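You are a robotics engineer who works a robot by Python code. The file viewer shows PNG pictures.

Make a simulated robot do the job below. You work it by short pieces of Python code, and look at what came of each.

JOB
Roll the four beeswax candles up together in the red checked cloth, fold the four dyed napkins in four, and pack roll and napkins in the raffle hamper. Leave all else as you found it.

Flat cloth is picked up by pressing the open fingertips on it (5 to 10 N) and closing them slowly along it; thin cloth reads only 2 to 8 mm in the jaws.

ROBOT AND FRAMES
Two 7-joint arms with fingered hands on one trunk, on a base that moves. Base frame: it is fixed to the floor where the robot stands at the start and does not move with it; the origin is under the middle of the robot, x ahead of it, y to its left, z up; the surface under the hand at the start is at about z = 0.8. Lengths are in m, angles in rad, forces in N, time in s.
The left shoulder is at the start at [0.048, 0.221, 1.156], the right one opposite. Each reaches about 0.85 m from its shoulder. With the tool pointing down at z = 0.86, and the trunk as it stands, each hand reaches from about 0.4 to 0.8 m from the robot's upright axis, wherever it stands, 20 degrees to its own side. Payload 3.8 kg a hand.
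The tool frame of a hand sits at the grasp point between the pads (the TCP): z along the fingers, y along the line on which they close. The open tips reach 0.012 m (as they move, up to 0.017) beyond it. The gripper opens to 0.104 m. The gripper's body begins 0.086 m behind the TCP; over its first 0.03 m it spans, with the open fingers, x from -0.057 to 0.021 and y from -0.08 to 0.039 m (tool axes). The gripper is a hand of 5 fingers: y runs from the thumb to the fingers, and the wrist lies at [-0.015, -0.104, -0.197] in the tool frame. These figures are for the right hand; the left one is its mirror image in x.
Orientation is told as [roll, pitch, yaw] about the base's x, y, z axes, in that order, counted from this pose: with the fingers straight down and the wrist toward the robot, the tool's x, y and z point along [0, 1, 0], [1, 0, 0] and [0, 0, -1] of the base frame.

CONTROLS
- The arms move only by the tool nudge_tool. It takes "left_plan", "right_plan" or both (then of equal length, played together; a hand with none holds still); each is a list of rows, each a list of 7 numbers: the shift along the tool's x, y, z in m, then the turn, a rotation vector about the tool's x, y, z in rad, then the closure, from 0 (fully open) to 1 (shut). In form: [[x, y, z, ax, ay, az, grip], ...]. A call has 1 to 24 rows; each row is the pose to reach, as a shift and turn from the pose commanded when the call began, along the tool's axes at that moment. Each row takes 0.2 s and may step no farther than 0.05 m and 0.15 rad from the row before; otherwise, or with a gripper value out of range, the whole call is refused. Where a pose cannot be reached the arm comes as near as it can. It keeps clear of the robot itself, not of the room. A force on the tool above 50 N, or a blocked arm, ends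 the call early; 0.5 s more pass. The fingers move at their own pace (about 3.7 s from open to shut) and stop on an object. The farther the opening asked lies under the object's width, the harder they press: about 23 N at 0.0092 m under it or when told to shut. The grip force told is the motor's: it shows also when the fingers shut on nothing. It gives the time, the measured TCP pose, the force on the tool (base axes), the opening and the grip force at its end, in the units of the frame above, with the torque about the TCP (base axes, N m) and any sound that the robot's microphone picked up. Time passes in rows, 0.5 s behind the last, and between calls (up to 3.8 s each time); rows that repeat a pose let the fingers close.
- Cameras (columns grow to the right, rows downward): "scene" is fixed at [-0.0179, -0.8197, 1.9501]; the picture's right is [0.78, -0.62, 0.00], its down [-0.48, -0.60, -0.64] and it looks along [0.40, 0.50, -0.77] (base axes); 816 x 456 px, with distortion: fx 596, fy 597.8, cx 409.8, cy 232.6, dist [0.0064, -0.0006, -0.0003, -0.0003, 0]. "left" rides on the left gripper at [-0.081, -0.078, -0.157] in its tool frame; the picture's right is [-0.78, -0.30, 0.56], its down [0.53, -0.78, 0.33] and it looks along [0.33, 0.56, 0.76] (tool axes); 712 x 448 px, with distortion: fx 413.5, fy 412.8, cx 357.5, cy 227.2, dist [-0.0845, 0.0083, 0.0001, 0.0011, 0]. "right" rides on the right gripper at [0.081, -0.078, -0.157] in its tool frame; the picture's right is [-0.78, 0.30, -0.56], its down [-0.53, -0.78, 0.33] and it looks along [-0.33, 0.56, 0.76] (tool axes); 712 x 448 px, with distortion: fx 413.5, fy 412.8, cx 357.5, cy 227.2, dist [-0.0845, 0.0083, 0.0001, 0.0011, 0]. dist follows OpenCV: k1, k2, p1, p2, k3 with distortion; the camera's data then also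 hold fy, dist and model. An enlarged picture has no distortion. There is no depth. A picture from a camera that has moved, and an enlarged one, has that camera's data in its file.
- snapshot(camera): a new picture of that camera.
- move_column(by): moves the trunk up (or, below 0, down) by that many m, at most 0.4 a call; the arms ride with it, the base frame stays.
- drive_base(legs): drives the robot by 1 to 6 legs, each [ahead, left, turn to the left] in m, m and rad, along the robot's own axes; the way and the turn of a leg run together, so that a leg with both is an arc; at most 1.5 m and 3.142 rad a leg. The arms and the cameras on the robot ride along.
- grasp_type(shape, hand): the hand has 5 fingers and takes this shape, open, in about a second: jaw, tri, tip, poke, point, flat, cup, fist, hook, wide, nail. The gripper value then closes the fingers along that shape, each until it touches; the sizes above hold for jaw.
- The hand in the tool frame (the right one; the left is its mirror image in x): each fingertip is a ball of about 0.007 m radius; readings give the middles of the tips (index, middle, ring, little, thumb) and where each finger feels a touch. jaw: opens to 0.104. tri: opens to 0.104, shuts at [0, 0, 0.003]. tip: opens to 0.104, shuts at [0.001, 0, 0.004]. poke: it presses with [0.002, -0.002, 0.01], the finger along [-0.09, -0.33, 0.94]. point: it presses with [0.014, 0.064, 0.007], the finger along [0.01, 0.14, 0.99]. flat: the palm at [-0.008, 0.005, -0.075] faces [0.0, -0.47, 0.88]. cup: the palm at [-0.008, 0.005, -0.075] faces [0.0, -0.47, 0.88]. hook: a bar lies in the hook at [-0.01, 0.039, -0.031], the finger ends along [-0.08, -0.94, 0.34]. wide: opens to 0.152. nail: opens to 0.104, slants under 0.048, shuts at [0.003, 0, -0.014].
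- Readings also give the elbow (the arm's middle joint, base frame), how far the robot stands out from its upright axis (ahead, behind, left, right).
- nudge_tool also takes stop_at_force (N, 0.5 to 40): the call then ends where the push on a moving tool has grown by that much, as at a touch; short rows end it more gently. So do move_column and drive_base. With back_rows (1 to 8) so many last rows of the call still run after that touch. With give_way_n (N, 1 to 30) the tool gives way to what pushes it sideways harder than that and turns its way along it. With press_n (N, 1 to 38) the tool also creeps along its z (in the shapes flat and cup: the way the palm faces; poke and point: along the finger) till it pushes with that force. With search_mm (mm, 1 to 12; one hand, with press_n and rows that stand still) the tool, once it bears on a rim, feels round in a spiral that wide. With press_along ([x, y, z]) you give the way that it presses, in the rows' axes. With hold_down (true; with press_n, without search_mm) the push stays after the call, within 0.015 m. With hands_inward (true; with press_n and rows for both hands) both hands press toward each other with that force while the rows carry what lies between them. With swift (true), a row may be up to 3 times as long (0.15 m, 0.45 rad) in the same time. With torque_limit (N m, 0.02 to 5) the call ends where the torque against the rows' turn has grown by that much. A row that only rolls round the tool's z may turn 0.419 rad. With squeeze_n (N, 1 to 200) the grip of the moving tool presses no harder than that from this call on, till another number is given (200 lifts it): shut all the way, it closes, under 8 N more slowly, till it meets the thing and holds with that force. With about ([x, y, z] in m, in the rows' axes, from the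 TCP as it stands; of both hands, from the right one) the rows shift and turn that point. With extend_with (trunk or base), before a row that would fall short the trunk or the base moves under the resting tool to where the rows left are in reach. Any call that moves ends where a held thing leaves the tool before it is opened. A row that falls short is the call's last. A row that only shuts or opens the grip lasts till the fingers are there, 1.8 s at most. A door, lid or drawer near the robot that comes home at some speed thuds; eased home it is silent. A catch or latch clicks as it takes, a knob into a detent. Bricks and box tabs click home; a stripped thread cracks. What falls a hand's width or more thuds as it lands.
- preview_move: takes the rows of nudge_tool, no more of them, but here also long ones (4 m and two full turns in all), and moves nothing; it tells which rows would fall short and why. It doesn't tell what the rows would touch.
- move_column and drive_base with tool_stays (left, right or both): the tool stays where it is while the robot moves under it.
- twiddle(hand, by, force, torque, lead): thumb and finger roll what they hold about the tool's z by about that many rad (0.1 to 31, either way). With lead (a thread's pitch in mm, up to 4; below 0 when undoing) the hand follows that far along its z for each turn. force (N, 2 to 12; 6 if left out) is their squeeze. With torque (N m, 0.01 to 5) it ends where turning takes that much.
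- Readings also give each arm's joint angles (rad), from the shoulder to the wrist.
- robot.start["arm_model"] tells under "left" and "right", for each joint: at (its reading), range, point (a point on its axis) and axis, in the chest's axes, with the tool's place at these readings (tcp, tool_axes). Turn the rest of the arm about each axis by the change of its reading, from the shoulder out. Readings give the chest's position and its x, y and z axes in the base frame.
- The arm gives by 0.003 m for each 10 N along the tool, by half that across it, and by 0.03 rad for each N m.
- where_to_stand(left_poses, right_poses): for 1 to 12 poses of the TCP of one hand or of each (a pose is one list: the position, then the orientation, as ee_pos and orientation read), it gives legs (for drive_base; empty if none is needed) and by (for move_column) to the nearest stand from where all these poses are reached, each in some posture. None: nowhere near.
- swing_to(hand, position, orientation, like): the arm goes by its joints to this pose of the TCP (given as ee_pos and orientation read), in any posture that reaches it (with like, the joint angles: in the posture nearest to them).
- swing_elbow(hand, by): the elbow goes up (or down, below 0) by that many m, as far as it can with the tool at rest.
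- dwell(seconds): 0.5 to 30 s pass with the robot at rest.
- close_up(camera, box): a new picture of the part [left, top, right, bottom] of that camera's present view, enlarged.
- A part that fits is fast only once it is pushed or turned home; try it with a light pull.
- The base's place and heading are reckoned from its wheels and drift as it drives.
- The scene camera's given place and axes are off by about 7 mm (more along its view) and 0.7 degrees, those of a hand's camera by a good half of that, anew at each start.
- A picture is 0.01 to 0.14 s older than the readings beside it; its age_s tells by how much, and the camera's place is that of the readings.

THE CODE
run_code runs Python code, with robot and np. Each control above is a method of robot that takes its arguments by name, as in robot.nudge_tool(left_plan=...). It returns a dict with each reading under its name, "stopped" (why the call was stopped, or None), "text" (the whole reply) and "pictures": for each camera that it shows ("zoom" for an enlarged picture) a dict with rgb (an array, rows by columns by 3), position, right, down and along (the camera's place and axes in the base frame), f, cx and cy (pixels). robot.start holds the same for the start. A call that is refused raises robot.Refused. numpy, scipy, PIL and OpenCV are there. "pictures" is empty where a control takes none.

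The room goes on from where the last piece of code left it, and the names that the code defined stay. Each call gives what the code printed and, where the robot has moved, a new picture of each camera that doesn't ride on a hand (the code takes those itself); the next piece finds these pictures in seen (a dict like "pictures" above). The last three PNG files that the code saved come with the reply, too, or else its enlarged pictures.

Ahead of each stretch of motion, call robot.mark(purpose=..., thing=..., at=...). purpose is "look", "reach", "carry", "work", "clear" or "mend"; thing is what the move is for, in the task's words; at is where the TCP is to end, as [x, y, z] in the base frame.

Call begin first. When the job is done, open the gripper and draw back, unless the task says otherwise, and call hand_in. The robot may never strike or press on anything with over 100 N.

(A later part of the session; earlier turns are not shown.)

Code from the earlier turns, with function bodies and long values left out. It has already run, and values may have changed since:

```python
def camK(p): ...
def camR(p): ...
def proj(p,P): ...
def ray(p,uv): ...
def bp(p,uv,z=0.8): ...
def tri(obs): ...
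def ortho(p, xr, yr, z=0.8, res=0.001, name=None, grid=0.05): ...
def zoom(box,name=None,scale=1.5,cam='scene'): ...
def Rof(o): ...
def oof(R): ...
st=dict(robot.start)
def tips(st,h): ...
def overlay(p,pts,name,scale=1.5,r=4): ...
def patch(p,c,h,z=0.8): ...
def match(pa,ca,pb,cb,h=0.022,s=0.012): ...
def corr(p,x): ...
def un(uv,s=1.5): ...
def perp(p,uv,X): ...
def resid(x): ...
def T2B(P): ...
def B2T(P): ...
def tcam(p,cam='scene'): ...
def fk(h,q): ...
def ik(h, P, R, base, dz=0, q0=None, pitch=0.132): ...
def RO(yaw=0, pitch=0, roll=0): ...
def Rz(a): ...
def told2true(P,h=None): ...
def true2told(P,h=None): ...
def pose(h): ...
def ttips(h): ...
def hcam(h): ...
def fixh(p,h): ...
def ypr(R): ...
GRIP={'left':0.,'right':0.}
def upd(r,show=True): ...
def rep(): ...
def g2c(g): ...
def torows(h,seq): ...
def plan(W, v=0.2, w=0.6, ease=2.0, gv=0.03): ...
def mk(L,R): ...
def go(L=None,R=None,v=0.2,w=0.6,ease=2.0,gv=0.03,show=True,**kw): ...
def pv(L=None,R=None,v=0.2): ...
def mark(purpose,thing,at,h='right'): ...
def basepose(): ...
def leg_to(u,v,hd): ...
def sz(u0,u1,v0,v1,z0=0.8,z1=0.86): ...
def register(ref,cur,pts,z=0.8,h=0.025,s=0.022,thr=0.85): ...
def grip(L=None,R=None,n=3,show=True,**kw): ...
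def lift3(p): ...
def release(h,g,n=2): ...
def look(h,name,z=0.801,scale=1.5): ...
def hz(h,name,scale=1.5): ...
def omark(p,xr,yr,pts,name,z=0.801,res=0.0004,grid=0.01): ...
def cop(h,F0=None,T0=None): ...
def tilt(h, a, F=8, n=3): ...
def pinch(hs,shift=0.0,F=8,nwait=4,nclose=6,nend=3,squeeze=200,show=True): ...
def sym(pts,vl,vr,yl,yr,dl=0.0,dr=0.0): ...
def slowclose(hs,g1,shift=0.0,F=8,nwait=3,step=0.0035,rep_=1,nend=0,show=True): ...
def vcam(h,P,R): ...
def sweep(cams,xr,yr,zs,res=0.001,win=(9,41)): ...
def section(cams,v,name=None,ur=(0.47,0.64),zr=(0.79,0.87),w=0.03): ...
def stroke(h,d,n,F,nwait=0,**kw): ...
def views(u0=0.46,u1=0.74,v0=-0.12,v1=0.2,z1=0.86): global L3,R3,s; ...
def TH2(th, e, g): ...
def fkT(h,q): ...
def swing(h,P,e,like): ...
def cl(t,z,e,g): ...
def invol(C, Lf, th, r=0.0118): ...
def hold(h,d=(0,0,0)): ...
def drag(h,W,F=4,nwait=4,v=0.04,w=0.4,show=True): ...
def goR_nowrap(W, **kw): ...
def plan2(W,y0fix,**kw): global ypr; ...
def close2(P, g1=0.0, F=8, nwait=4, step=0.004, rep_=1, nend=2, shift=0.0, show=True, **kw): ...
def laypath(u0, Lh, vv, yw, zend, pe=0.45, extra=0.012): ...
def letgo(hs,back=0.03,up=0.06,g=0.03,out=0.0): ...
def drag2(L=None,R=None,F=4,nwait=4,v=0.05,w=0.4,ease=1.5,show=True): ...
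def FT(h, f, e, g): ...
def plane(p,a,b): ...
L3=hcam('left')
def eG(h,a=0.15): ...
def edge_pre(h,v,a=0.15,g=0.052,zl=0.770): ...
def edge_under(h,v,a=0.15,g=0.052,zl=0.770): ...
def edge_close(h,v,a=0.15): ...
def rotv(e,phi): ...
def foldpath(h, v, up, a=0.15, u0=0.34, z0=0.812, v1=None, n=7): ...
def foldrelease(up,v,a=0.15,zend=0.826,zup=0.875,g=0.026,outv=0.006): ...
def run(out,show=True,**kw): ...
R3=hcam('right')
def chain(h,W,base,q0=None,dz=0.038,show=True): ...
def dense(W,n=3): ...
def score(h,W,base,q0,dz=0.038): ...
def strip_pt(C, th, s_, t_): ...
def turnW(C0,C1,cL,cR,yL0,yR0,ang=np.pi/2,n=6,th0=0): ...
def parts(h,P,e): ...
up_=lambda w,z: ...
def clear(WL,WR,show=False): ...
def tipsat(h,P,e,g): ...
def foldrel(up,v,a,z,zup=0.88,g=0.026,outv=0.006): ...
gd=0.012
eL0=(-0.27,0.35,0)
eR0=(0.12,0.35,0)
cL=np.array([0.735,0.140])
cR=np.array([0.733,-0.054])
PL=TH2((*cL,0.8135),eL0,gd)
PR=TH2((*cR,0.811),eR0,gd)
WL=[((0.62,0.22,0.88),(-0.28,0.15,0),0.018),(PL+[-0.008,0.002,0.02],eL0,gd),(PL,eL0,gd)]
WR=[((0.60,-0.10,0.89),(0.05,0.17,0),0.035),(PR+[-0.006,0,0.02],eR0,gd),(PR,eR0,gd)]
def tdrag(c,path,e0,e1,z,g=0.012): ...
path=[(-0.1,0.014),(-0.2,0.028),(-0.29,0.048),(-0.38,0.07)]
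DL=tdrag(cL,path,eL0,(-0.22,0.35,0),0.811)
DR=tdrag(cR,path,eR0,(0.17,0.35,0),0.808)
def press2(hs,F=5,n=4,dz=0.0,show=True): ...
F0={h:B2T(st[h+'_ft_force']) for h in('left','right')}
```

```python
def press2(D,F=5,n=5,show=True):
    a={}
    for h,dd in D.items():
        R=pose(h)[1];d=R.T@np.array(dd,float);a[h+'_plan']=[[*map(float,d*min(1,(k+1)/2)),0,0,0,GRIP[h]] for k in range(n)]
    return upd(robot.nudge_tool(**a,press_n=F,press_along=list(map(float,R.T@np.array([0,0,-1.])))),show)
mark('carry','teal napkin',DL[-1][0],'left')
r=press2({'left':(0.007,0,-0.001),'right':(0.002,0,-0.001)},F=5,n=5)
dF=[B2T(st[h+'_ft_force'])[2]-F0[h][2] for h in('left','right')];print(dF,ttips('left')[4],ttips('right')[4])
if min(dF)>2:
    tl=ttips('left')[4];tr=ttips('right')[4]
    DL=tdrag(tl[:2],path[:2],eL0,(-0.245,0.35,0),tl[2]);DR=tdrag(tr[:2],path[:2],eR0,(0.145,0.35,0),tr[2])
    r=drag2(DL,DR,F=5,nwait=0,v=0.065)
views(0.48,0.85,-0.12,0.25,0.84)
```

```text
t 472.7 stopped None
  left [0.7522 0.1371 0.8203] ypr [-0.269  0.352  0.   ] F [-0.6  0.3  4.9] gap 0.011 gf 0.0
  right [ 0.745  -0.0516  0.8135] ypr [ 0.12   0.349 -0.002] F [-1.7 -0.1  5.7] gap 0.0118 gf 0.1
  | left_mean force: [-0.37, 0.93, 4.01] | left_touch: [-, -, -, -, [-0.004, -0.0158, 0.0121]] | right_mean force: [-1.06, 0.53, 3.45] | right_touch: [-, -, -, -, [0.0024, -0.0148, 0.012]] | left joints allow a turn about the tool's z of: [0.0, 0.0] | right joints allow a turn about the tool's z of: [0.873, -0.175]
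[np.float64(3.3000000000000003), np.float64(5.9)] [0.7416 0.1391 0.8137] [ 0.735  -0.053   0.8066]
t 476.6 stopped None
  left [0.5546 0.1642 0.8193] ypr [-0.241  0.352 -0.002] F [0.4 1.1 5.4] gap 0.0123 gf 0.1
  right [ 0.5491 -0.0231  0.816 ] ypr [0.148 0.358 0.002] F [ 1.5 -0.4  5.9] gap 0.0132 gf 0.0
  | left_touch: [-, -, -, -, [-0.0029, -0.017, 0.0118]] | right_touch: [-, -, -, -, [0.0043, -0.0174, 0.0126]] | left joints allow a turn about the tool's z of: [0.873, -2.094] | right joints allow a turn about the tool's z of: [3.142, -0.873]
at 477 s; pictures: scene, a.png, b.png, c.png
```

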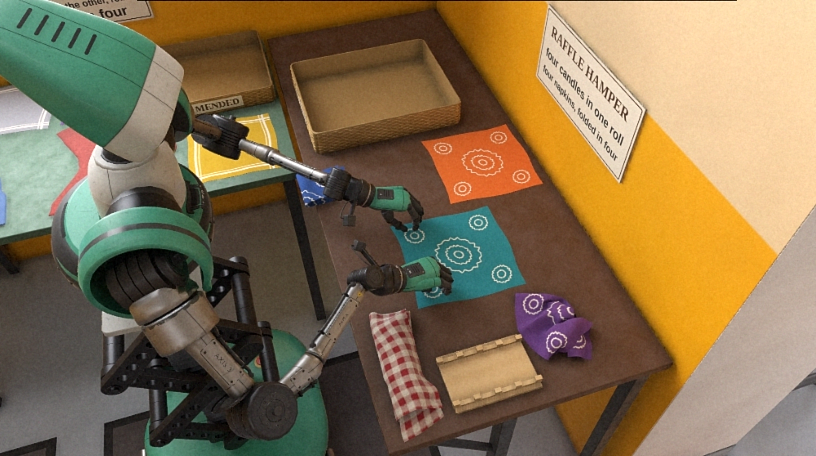

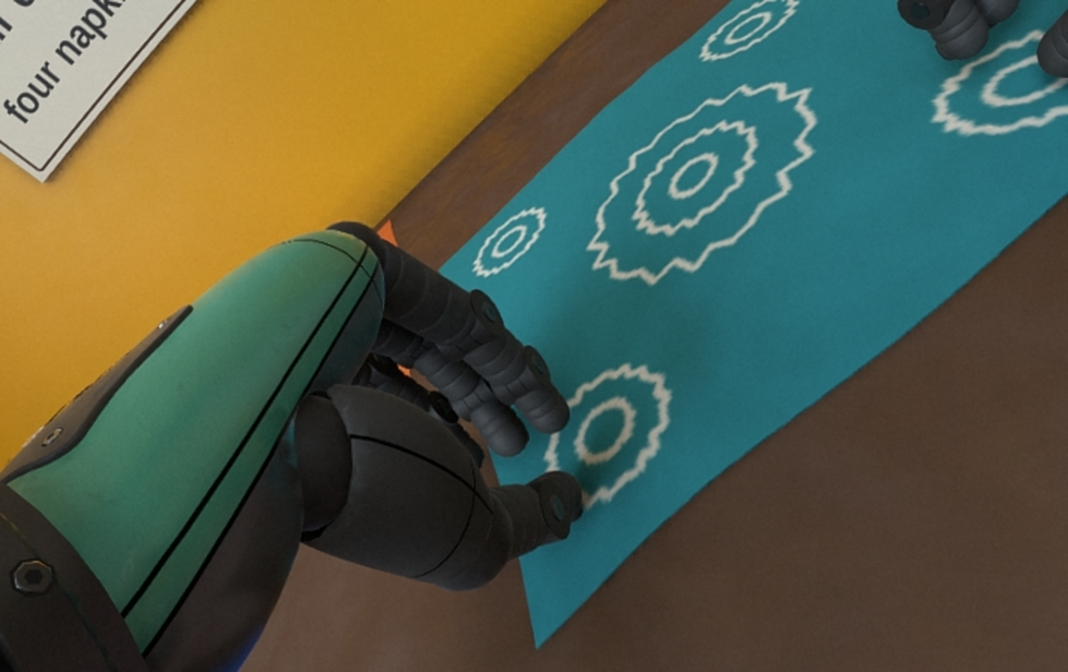

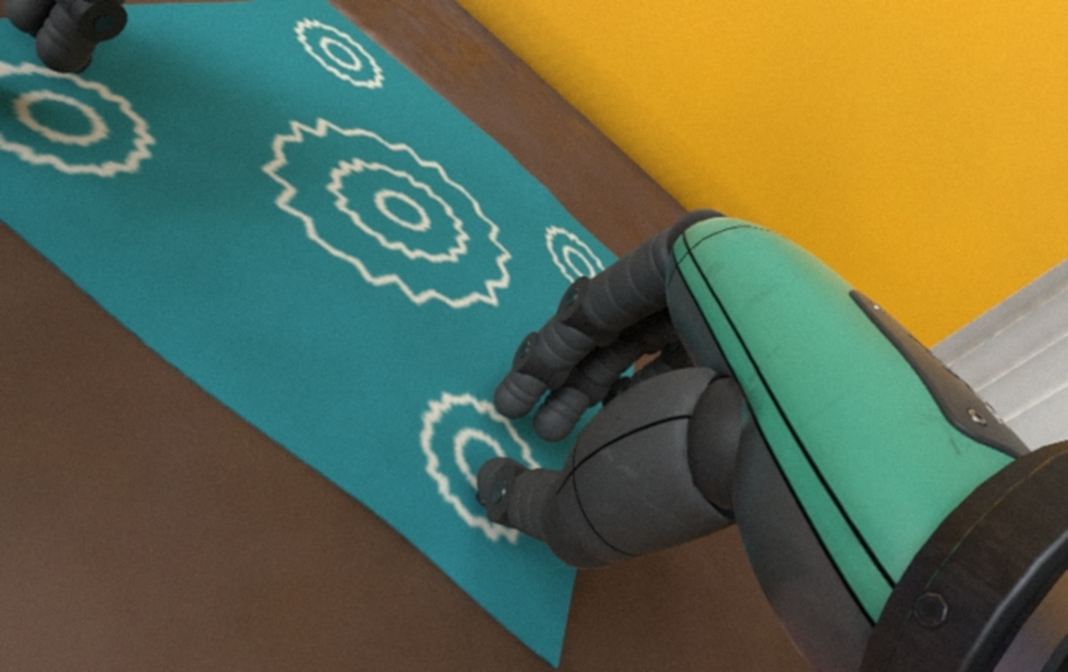

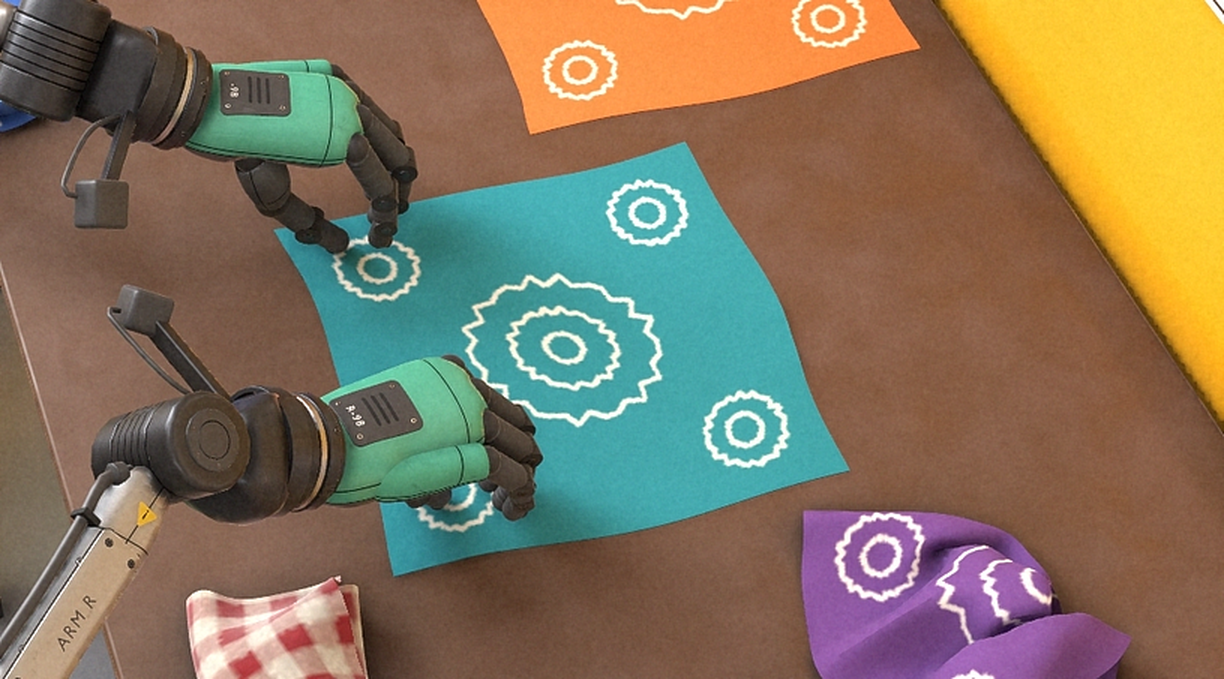

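```python
s=sz(0.33,0.82,-0.12,0.34,0.8,0.82);omark(s,(0.33,0.82),(-0.12,0.34),[ttips('left')[4],ttips('right')[4]],'c.png',res=0.0006,grid=0.02)
omark(L3,(0.46,0.6),(0.08,0.24),[ttips('left')[4]],'a.png',z=0.8035,res=0.0003,grid=0.02);omark(R3,(0.46,0.6),(-0.1,0.06),[ttips('right')[4]],'b.png',z=0.8005,res=0.0003,grid=0.02);print(ttips('left')[4],ttips('right')[4])
```

```text
[0.5427 0.1666 0.8121] [ 0.5365 -0.0254  0.808 ]
at 477 s; pictures: c.png, a.png, b.png
```

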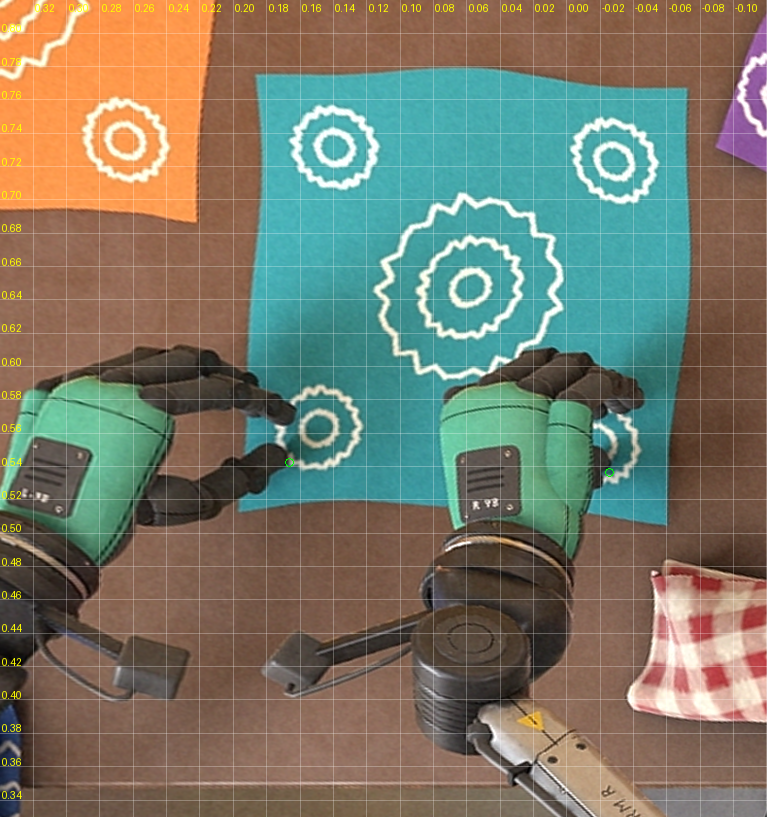

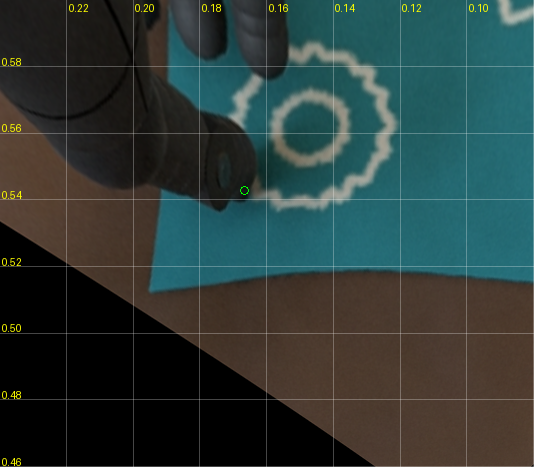

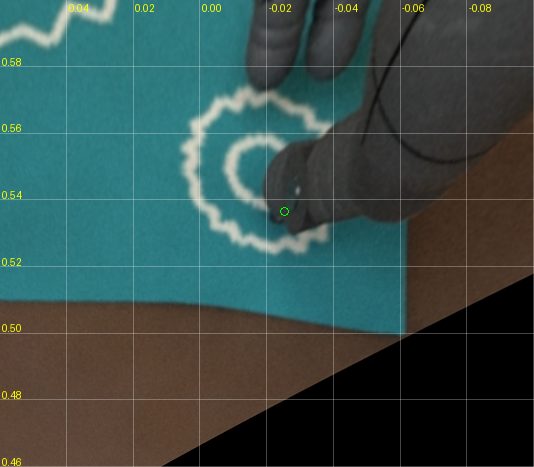

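```python
tl=ttips('left')[4];tr=ttips('right')[4]
pL_=[(-0.024,0.026),(-0.073,0.039),(-0.126,0.05),(0.353-tl[0],0.053)];pR_=[(-0.022,0.026),(-0.069,0.039),(-0.12,0.05),(0.355-tr[0],0.053)]
DL=tdrag(tl[:2],pL_,(-0.243,0.35,0),(-0.2,0.35,0),tl[2]);DR=tdrag(tr[:2],pR_,(0.148,0.35,0),(0.17,0.35,0),tr[2])
pv(DL,DR)
r=drag2(DL,DR,F=5,nwait=1,v=0.06)
views(0.3,0.62,-0.06,0.3,0.82);print(ttips('left')[4],ttips('right')[4])
omark(s,(0.3,0.62),(-0.06,0.3),[ttips('left')[4],ttips('right')[4]],'c.png',res=0.0005,grid=0.02)
omark(L3,(0.3,0.62),(-0.06,0.3),[ttips('left')[4]],'a.png',z=0.803,res=0.0005,grid=0.02);omark(R3,(0.3,0.62),(-0.06,0.3),[ttips('right')[4]],'b.png',z=0.8005,res=0.0005,grid=0.02)
```

```text
7 rows; every row is in reach
left fingertips at the last pose, as now bent (base frame): [[0.43, 0.068, 0.819], [0.439, 0.082, 0.819], [0.447, 0.098, 0.822], [0.453, 0.111, 0.834], [0.411, 0.087, 0.81]]
right fingertips at the last pose, as now bent (base frame): [[0.369, -0.096, 0.81], [0.367, -0.113, 0.81], [0.363, -0.128, 0.813], [0.358, -0.144, 0.826], [0.342, -0.097, 0.801]]
t 480.9 stopped None
  left [0.3659 0.218  0.8183] ypr [-0.209  0.352  0.003] F [0.5 1.2 4.8] gap 0.0147 gf 0.0
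  right [0.3672 0.03   0.8166] ypr [ 0.168  0.347 -0.004] F [ 1.5 -0.7  6.5] gap 0.013 gf 0.0
  | left_touch: [-, -, -, -, [-0.003, -0.0186, 0.011]] | right_touch: [-, -, -, -, [0.0035, -0.0162, 0.0126]] | left joints allow a turn about the tool's z of: [5.236, -1.745] | right joints allow a turn about the tool's z of: [1.396, -5.411]
[0.3521 0.2207 0.8094] [0.3565 0.0283 0.8095]
at 481 s; pictures: scene, c.png, a.png, b.png
```

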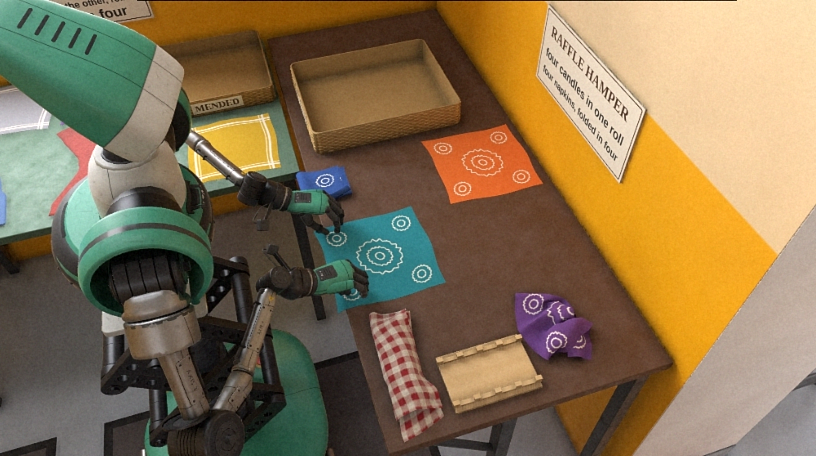

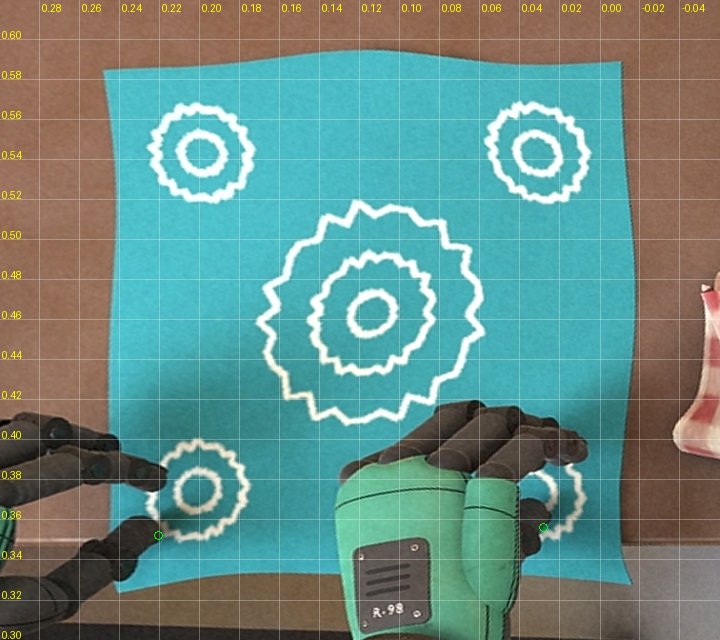

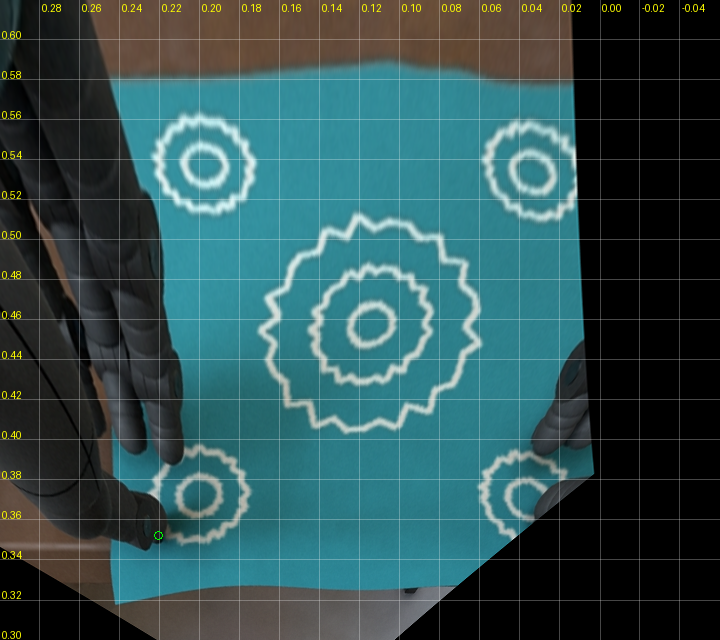

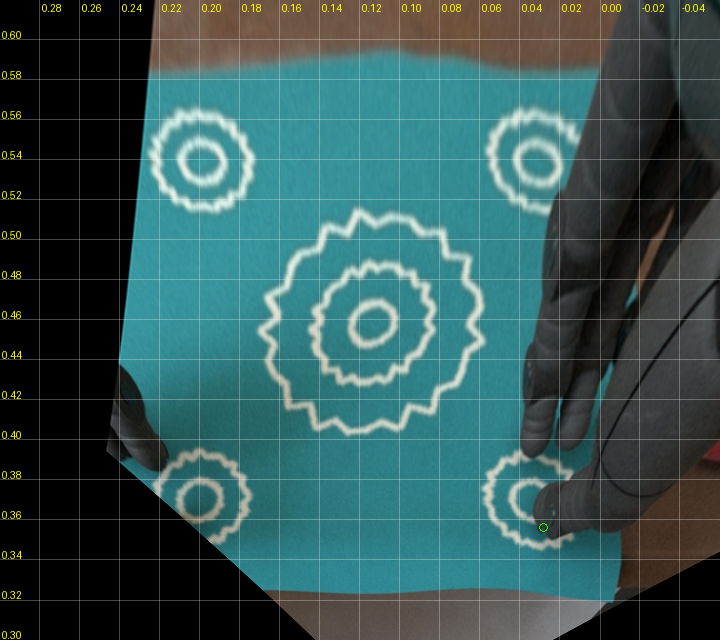

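```python
def edgegrip(vL,vR,aL=0.15,aR=0.15,pre=None):
    W={}
    for h,v_,a in(('left',vL,aL),('right',vR,aR)):
        W[h]=(pre[h] if pre else [])+edge_pre(h,v_,a)+edge_under(h,v_,a)
    return W
pre={}
for h,v_ in(('left',0.213),('right',0.017)):
    t=ttips(h)[4];e=tuple(ypr(pose(h)[1]));e2=(eG(h)[0],0.52,0)
    pre[h]=[(TH2(t+[-0.001,0,0.012],e,0.018),e,0.018),(TH2((0.325,v_,0.826),e2,0.036),e2,0.036)]
vL,vR=0.213,0.017;UT={'left':0.335,'right':0.333}
W=edgegrip(vL,vR,pre=pre)
pv(W['left'],W['right']);print(clear(W['left'],W['right']))
```

```text
10 rows; every row is in reach
left fingertips at the last pose, as now bent (base frame): [[0.418, 0.064, 0.823], [0.426, 0.079, 0.823], [0.432, 0.095, 0.826], [0.433, 0.112, 0.836], [0.402, 0.08, 0.804]]
right fingertips at the last pose, as now bent (base frame): [[0.353, -0.101, 0.819], [0.35, -0.118, 0.819], [0.345, -0.133, 0.821], [0.335, -0.147, 0.832], [0.332, -0.103, 0.802]]
0.073
at 481 s; pictures: scene
```

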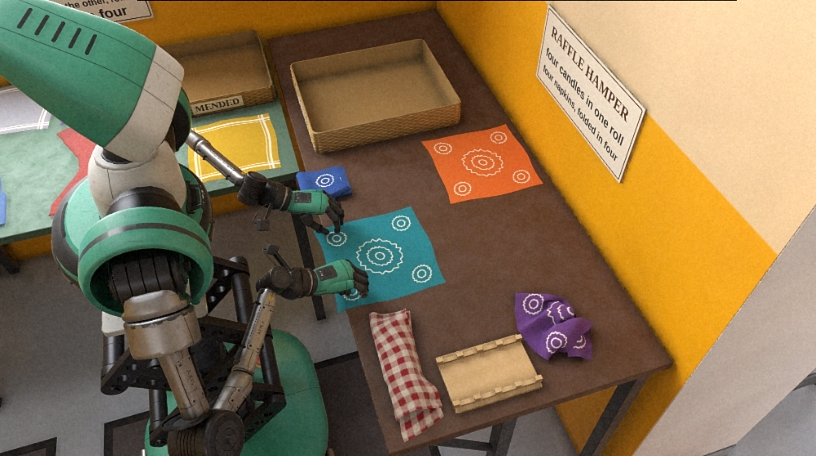

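```python
def doedge(W,vL,vR,aL,aR,thing):
    mark('reach',thing,edge_close('left',vL,aL)[-1][0],'left')
    r=go(W['left'],W['right'],v=0.07,gv=0.026,show=True)
    F_=[B2T(st[h+'_ft_force']) for h in('left','right')]
    if not r['stopped'] and max(np.linalg.norm(f) for f in F_)<5:
        r=go(edge_close('left',vL,aL),edge_close('right',vR,aR),v=0.06,gv=0.024,squeeze_n=200,show=False)
        r=grip(L=0,R=0,n=1)
    return r
r=doedge(W,vL,vR,0.15,0.15,'teal napkin')
views(0.3,0.62,-0.06,0.3,0.84)
```

```text
t 484.6 stopped None
  left [0.3562 0.2095 0.8174] ypr [-0.143  0.743 -0.005] F [0.1 1.1 1.4] gap 0.0503 gf 0.1
  right [0.3536 0.0196 0.8155] ypr [ 0.154  0.747 -0.   ] F [-0.1  0.5 -0.8] gap 0.0503 gf 0.0
  | left joints allow a turn about the tool's z of: [5.236, -1.396] | right joints allow a turn about the tool's z of: [1.396, -5.236]
t 488.5 stopped None
  left [0.3392 0.2123 0.8153] ypr [-0.15   0.754  0.004] F [0.1 0.1 1.9] gap 0.0 gf 23.2
  right [0.3368 0.0181 0.8143] ypr [0.145 0.747 0.   ] F [-0.2  1.2 -0.3] gap 0.0 gf 22.9
  | left_mean force: [0.19, 0.17, 1.93] | right_mean force: [0.17, 1.05, -0.52] | left joints allow a turn about the tool's z of: [1.222, -1.396] | right joints allow a turn about the tool's z of: [1.222, -5.061]
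at 489 s; pictures: scene, a.png, b.png, c.png
```

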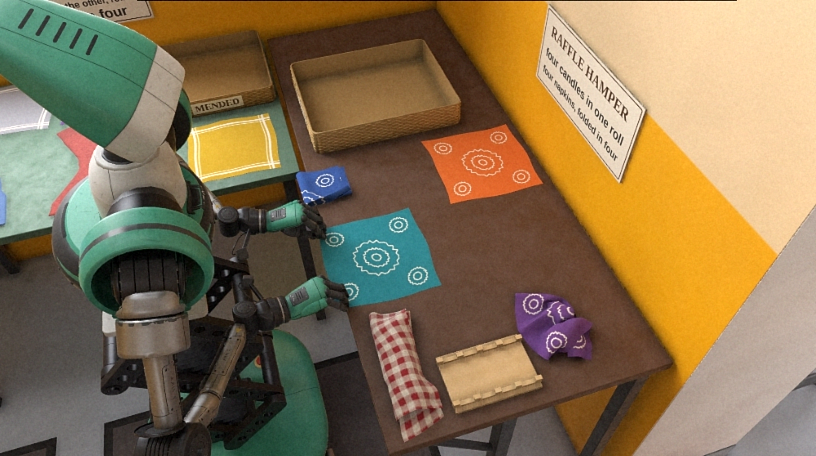

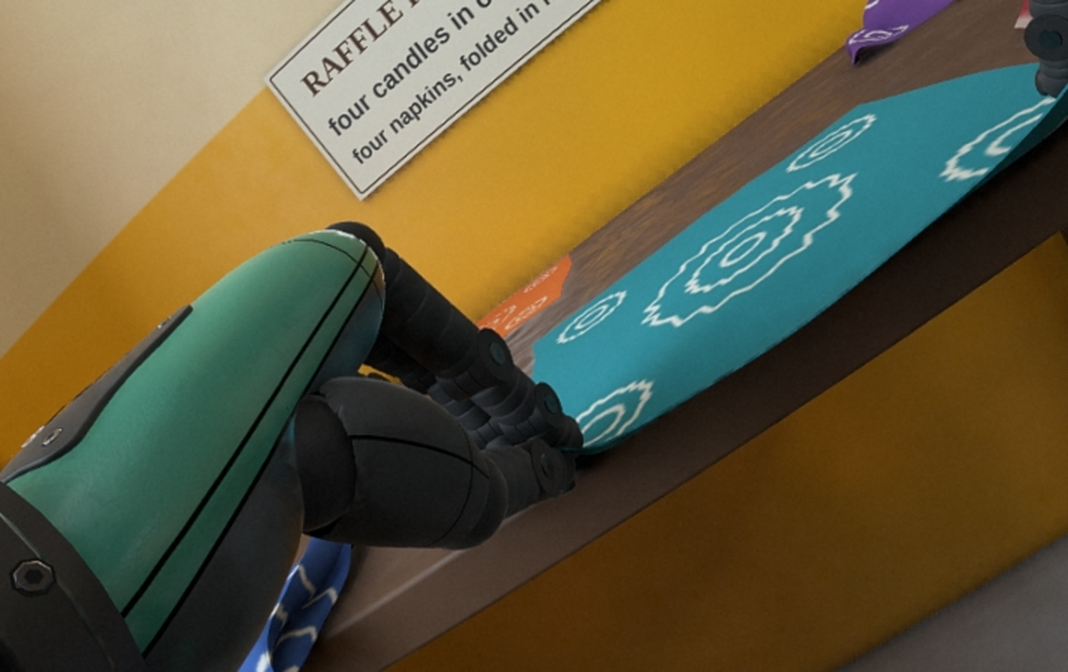

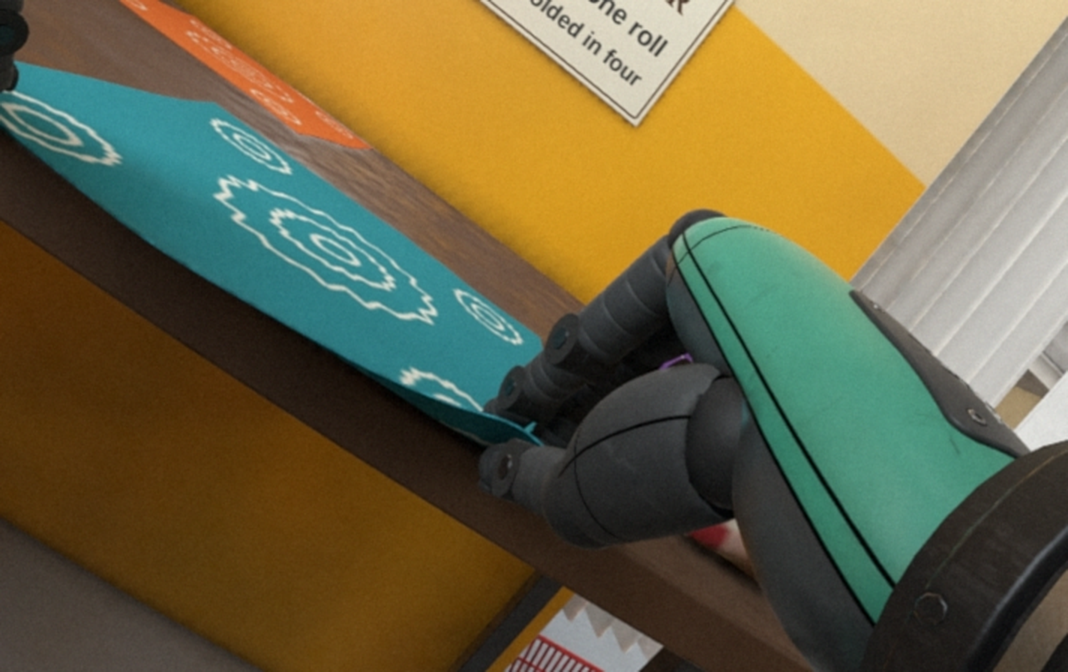

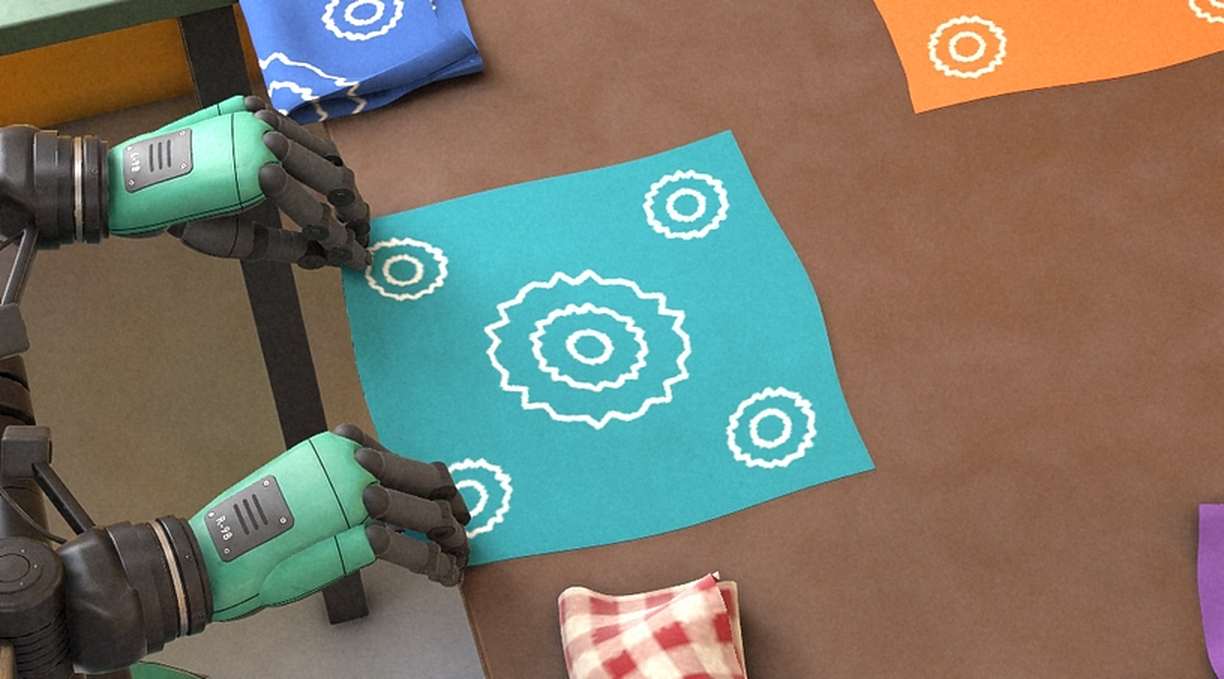

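```python
def corner_pts(p,pix,z=0.801): return np.array([bp(p,un(q),z) for q in pix])
cs=corner_pts(s,[(731,130),(875,468)]);print(cs)
far=cs[:,0]-0.004
upL,upR=far[0]-0.023,far[1]-0.023
dv=(cs[0,1]+cs[1,1])/2-(vL+vR)/2-0.001;print(upL,upR,dv)
FL=foldpath('left',vL,upL,v1=vL+dv,n=6);FR=foldpath('right',vR+0.001,upR,u0=0.338,v1=vR+0.001+dv,n=6)
pv(FL,FR)
```

```text
[[ 0.5781  0.2438  0.801 ]
 [ 0.5774 -0.0142  0.801 ]]
0.5511098474422539 0.5504061599574298 -0.0012258754314592437
12 rows; every row is in reach
left fingertips at the last pose, as now bent (base frame): [[0.585, 0.006, 0.84], [0.59, 0.021, 0.838], [0.599, 0.039, 0.839], [0.612, 0.051, 0.847], [0.583, 0.015, 0.843]]
right fingertips at the last pose, as now bent (base frame): [[0.521, -0.166, 0.836], [0.515, -0.183, 0.834], [0.509, -0.199, 0.835], [0.512, -0.217, 0.843], [0.508, -0.169, 0.841]]
at 489 s; pictures: scene
```

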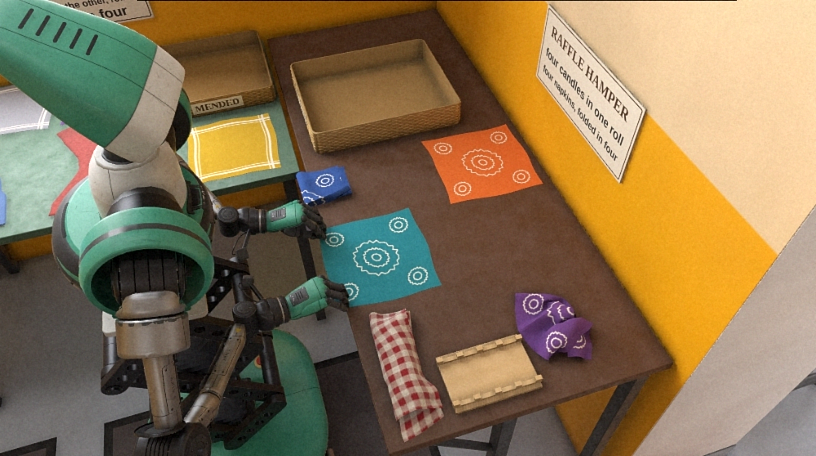

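```python
mark('work','teal napkin',FL[-1][0],'left')
r=go(FL,FR,v=0.1,w=0.55)
views(0.4,0.64,-0.05,0.28,0.86);print(st['left_joint angles'],st['right_joint angles'])
```

```text
t 492.2 stopped None
  left [0.5453 0.2115 0.8437] ypr [-0.129 -0.494 -0.161] F [-0.3  0.2  1.7] gap 0.0 gf 23.5
  right [0.5443 0.0173 0.8434] ypr [ 0.126 -0.49   0.168] F [-0.3  0.3 -0.4] gap 0.0 gf 23.9
  | left joints allow a turn about the tool's z of: [1.222, -1.396] | right joints allow a turn about the tool's z of: [1.396, -1.222]
[0.911, 0.342, -0.721, 1.26, 0.785, -1.56, 0.48] [0.873, 0.281, -0.675, 1.272, 0.71, -1.578, 0.503]
at 492 s; pictures: scene, a.png, b.png, c.png
```

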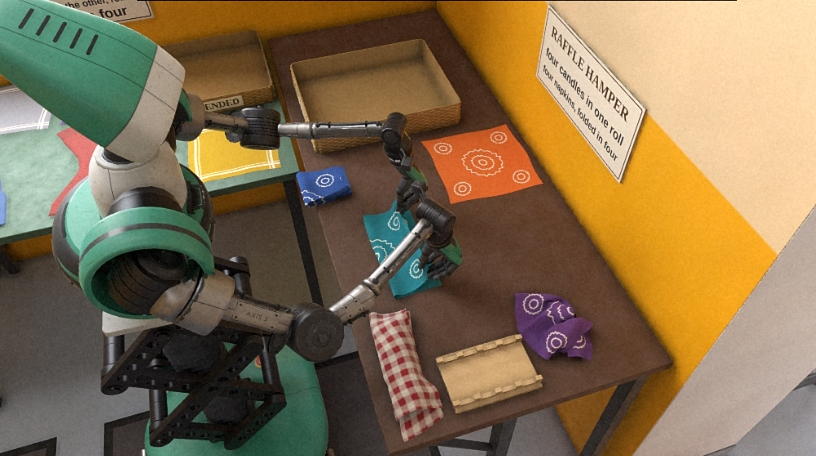

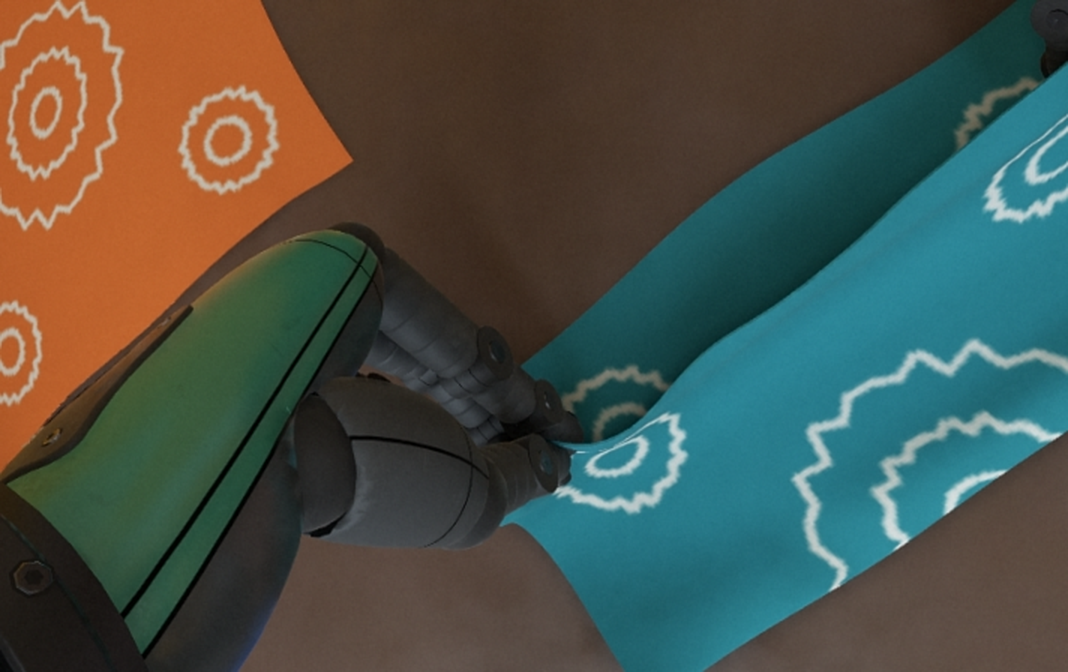

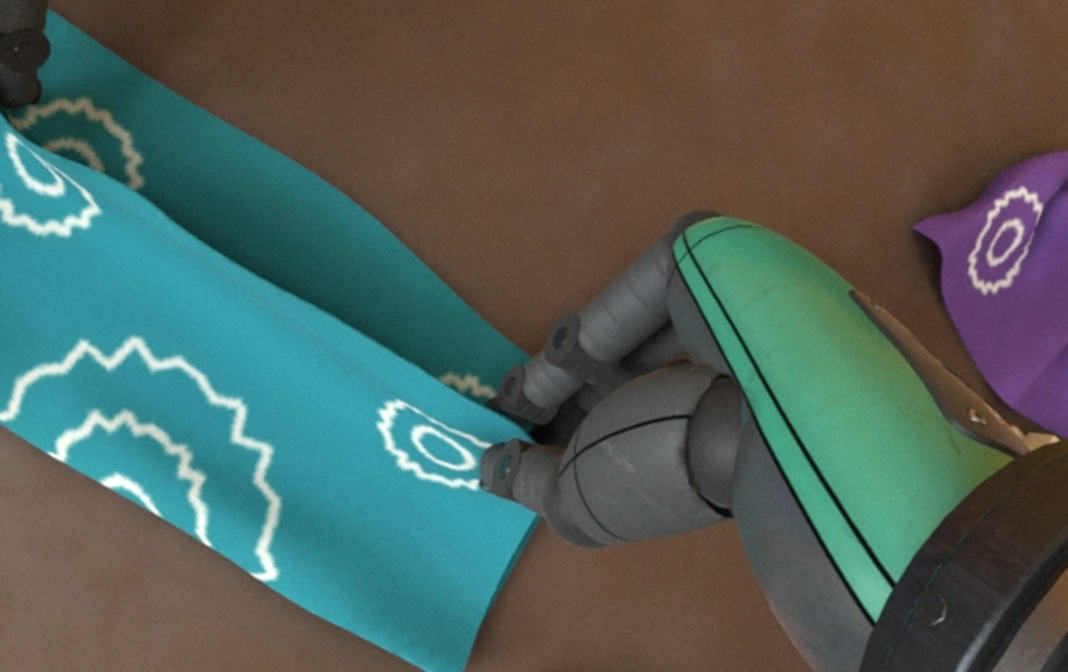

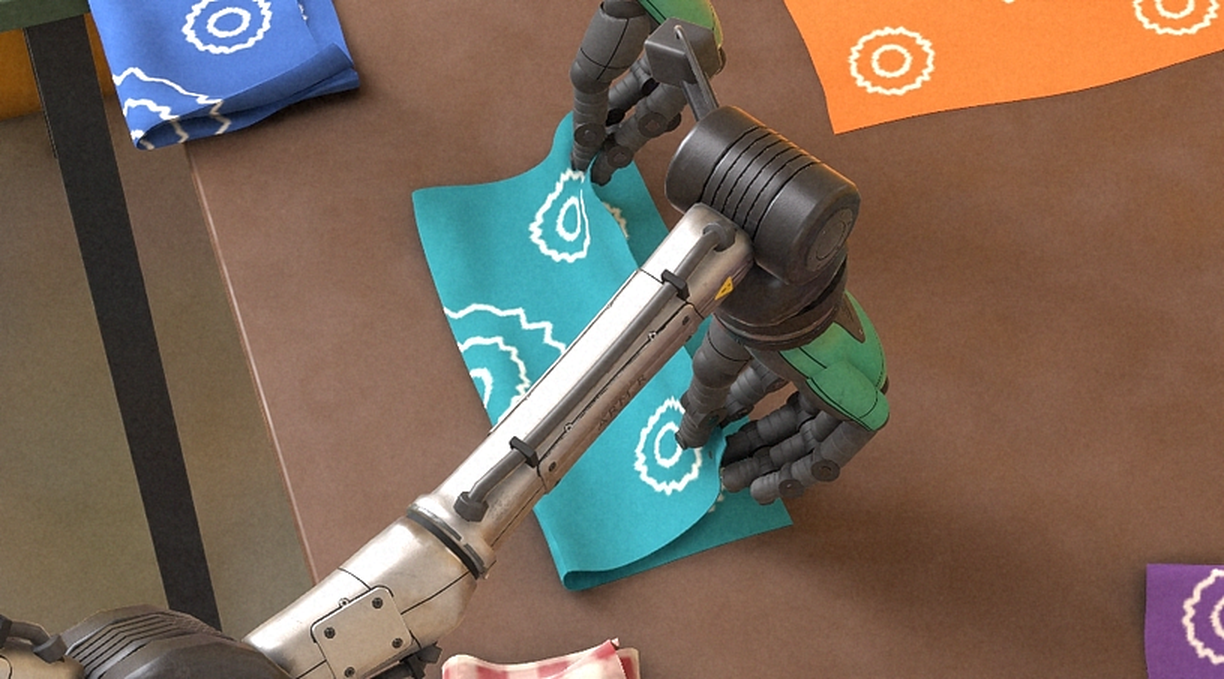

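```python
print(corner_pts(s,[(792,523),(570,588),(413,192)]))
W=foldrelease({'left':0.553,'right':0.552},{'left':vL+dv,'right':vR+0.001+dv},0.15)
mark('clear','teal napkin',W['left'][-1][0],'left')
r=go(W['left'],W['right'],v=[0.04,0.05,0.07,0.1],gv=0.026)
views(0.4,0.64,-0.05,0.28,0.83)
omark(L3,(0.4,0.62),(-0.05,0.28),[],'a.png',z=0.804,res=0.0004,grid=0.02);omark(R3,(0.4,0.62),(-0.05,0.28),[],'b.png',z=0.803,res=0.0004,grid=0.02)
```

```text
[[ 0.5784 -0.014   0.801 ]
 [ 0.4648 -0.0167  0.801 ]
 [ 0.458   0.253   0.801 ]]
t 494.7 stopped None
  left [0.5775 0.2219 0.8747] ypr [-0.115 -0.342 -0.146] F [-0.1  0.6  1.7] gap 0.026 gf 0.1
  right [0.5776 0.0075 0.8742] ypr [ 0.114 -0.342  0.138] F [-0.5  0.4 -0.6] gap 0.027 gf 0.0
  | left joints allow a turn about the tool's z of: [1.222, -1.396] | right joints allow a turn about the tool's z of: [1.396, -1.222]
at 495 s; pictures: scene, c.png, a.png, b.png
```

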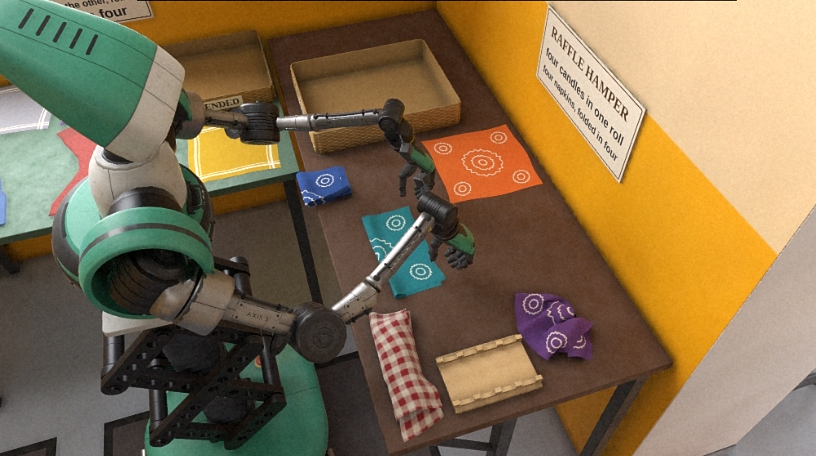

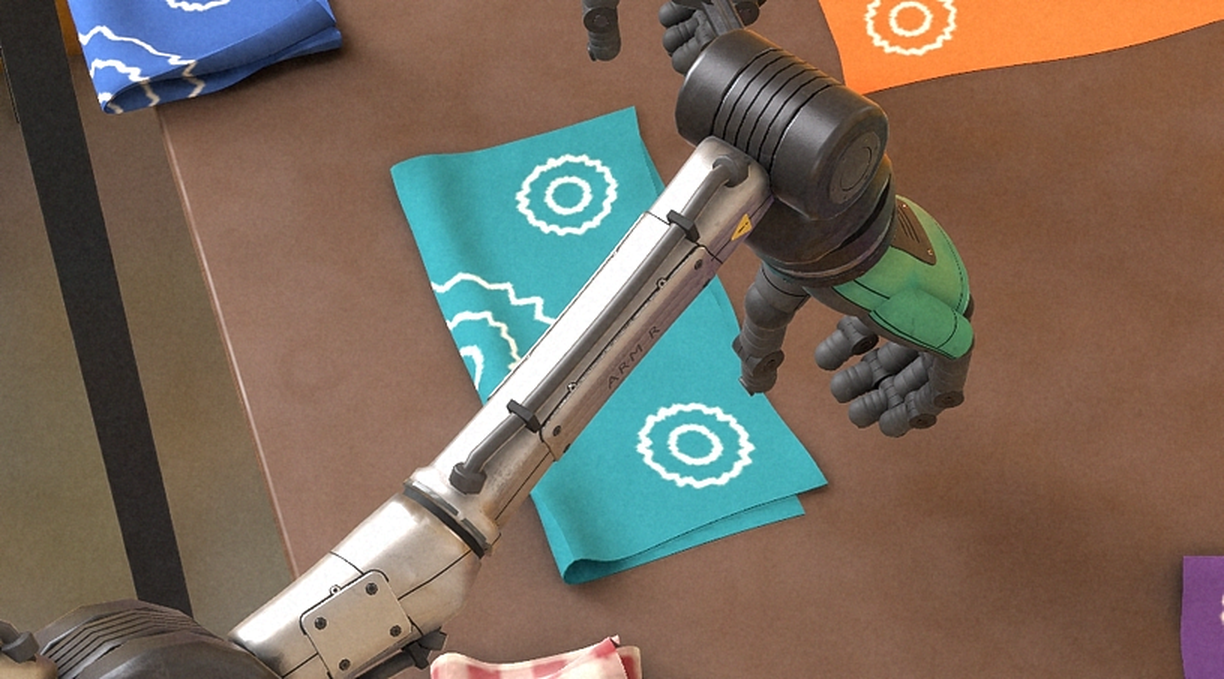

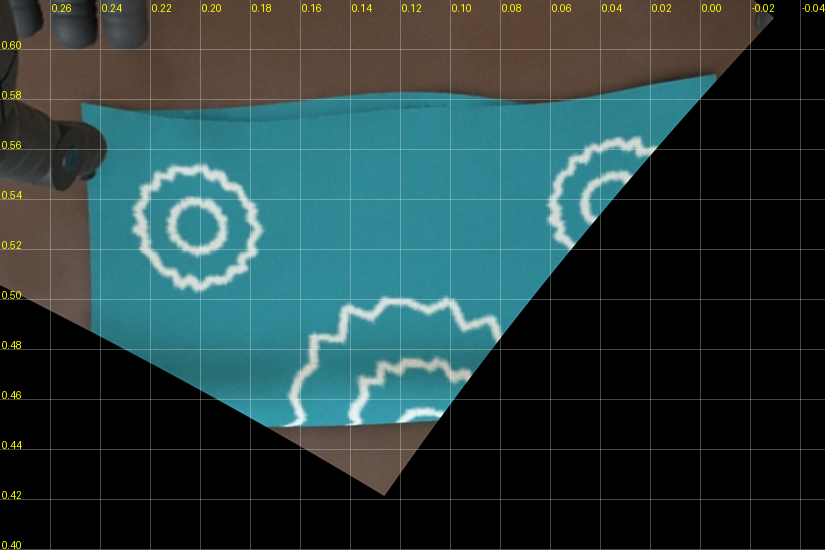

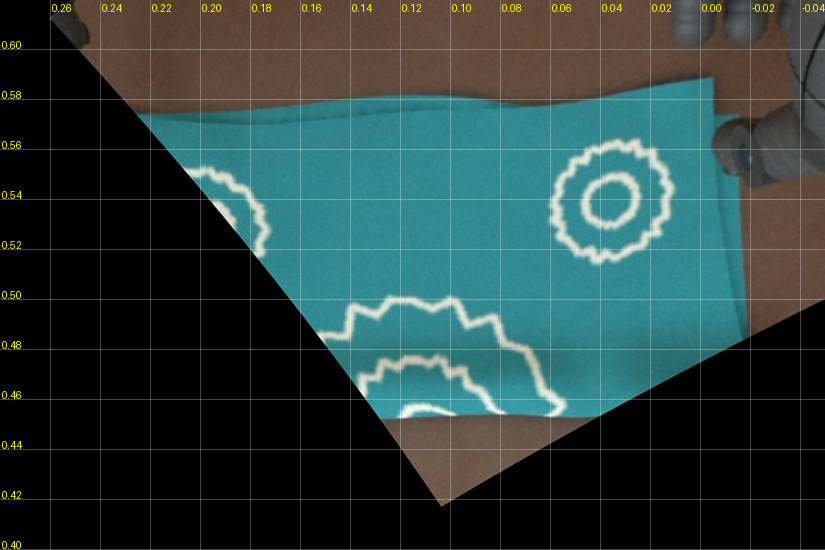

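```python
def turnW(C0,C1,cL,cR,yL0,yR0,ang=np.pi/2,n=6,th0=0,zL=0.8145,zR=0.812):
    L=[];R=[]
    for k in range(n+1):
        f=k/n;C=C0+(C1-C0)*f;th=ang*f
        eL=(yL0+th,-0.14,0);eR=(yR0+th,-0.14,0)
        L.append((FT('left',(*strip_pt(C,th0+th,*cL),zL),eL,0.03),eL,0.03));R.append((FT('right',(*strip_pt(C,th0+th,*cR),zR),eR,0.03),eR,0.03))
    return L,R
C0=np.array([0.515,0.115]);C1=np.array([0.4505,0.108]);cL=(0.087,-0.024);cR=(-0.093,0.033)
TL,TR=turnW(C0,C1,cL,cR,-1.32,-0.25,ang=np.pi/2-0.02,th0=0.02)
WL=[((0.53,0.235,0.872),(-0.75,-0.22,-0.05),0.03),up_(TL[0],0.022),TL[0]];WR=[((0.55,0.015,0.865),(-0.08,-0.22,0.05),0.03),up_(TR[0],0.018),TR[0]]
pv(L=WL+TL[1:],R=WR+TR[1:]);print(clear(WL+TL[1:],WR+TR[1:]))
```

```text
29 rows; every row is in reach
left fingertips at the last pose, as now bent (base frame): [[0.371, -0.054, 0.814], [0.373, -0.037, 0.815], [0.376, -0.02, 0.818], [0.381, -0.006, 0.83], [0.331, -0.043, 0.821]]
right fingertips at the last pose, as now bent (base frame): [[0.55, -0.052, 0.81], [0.564, -0.062, 0.81], [0.578, -0.072, 0.814], [0.592, -0.077, 0.826], [0.531, -0.089, 0.817]]
0.104
at 495 s; pictures: scene
```

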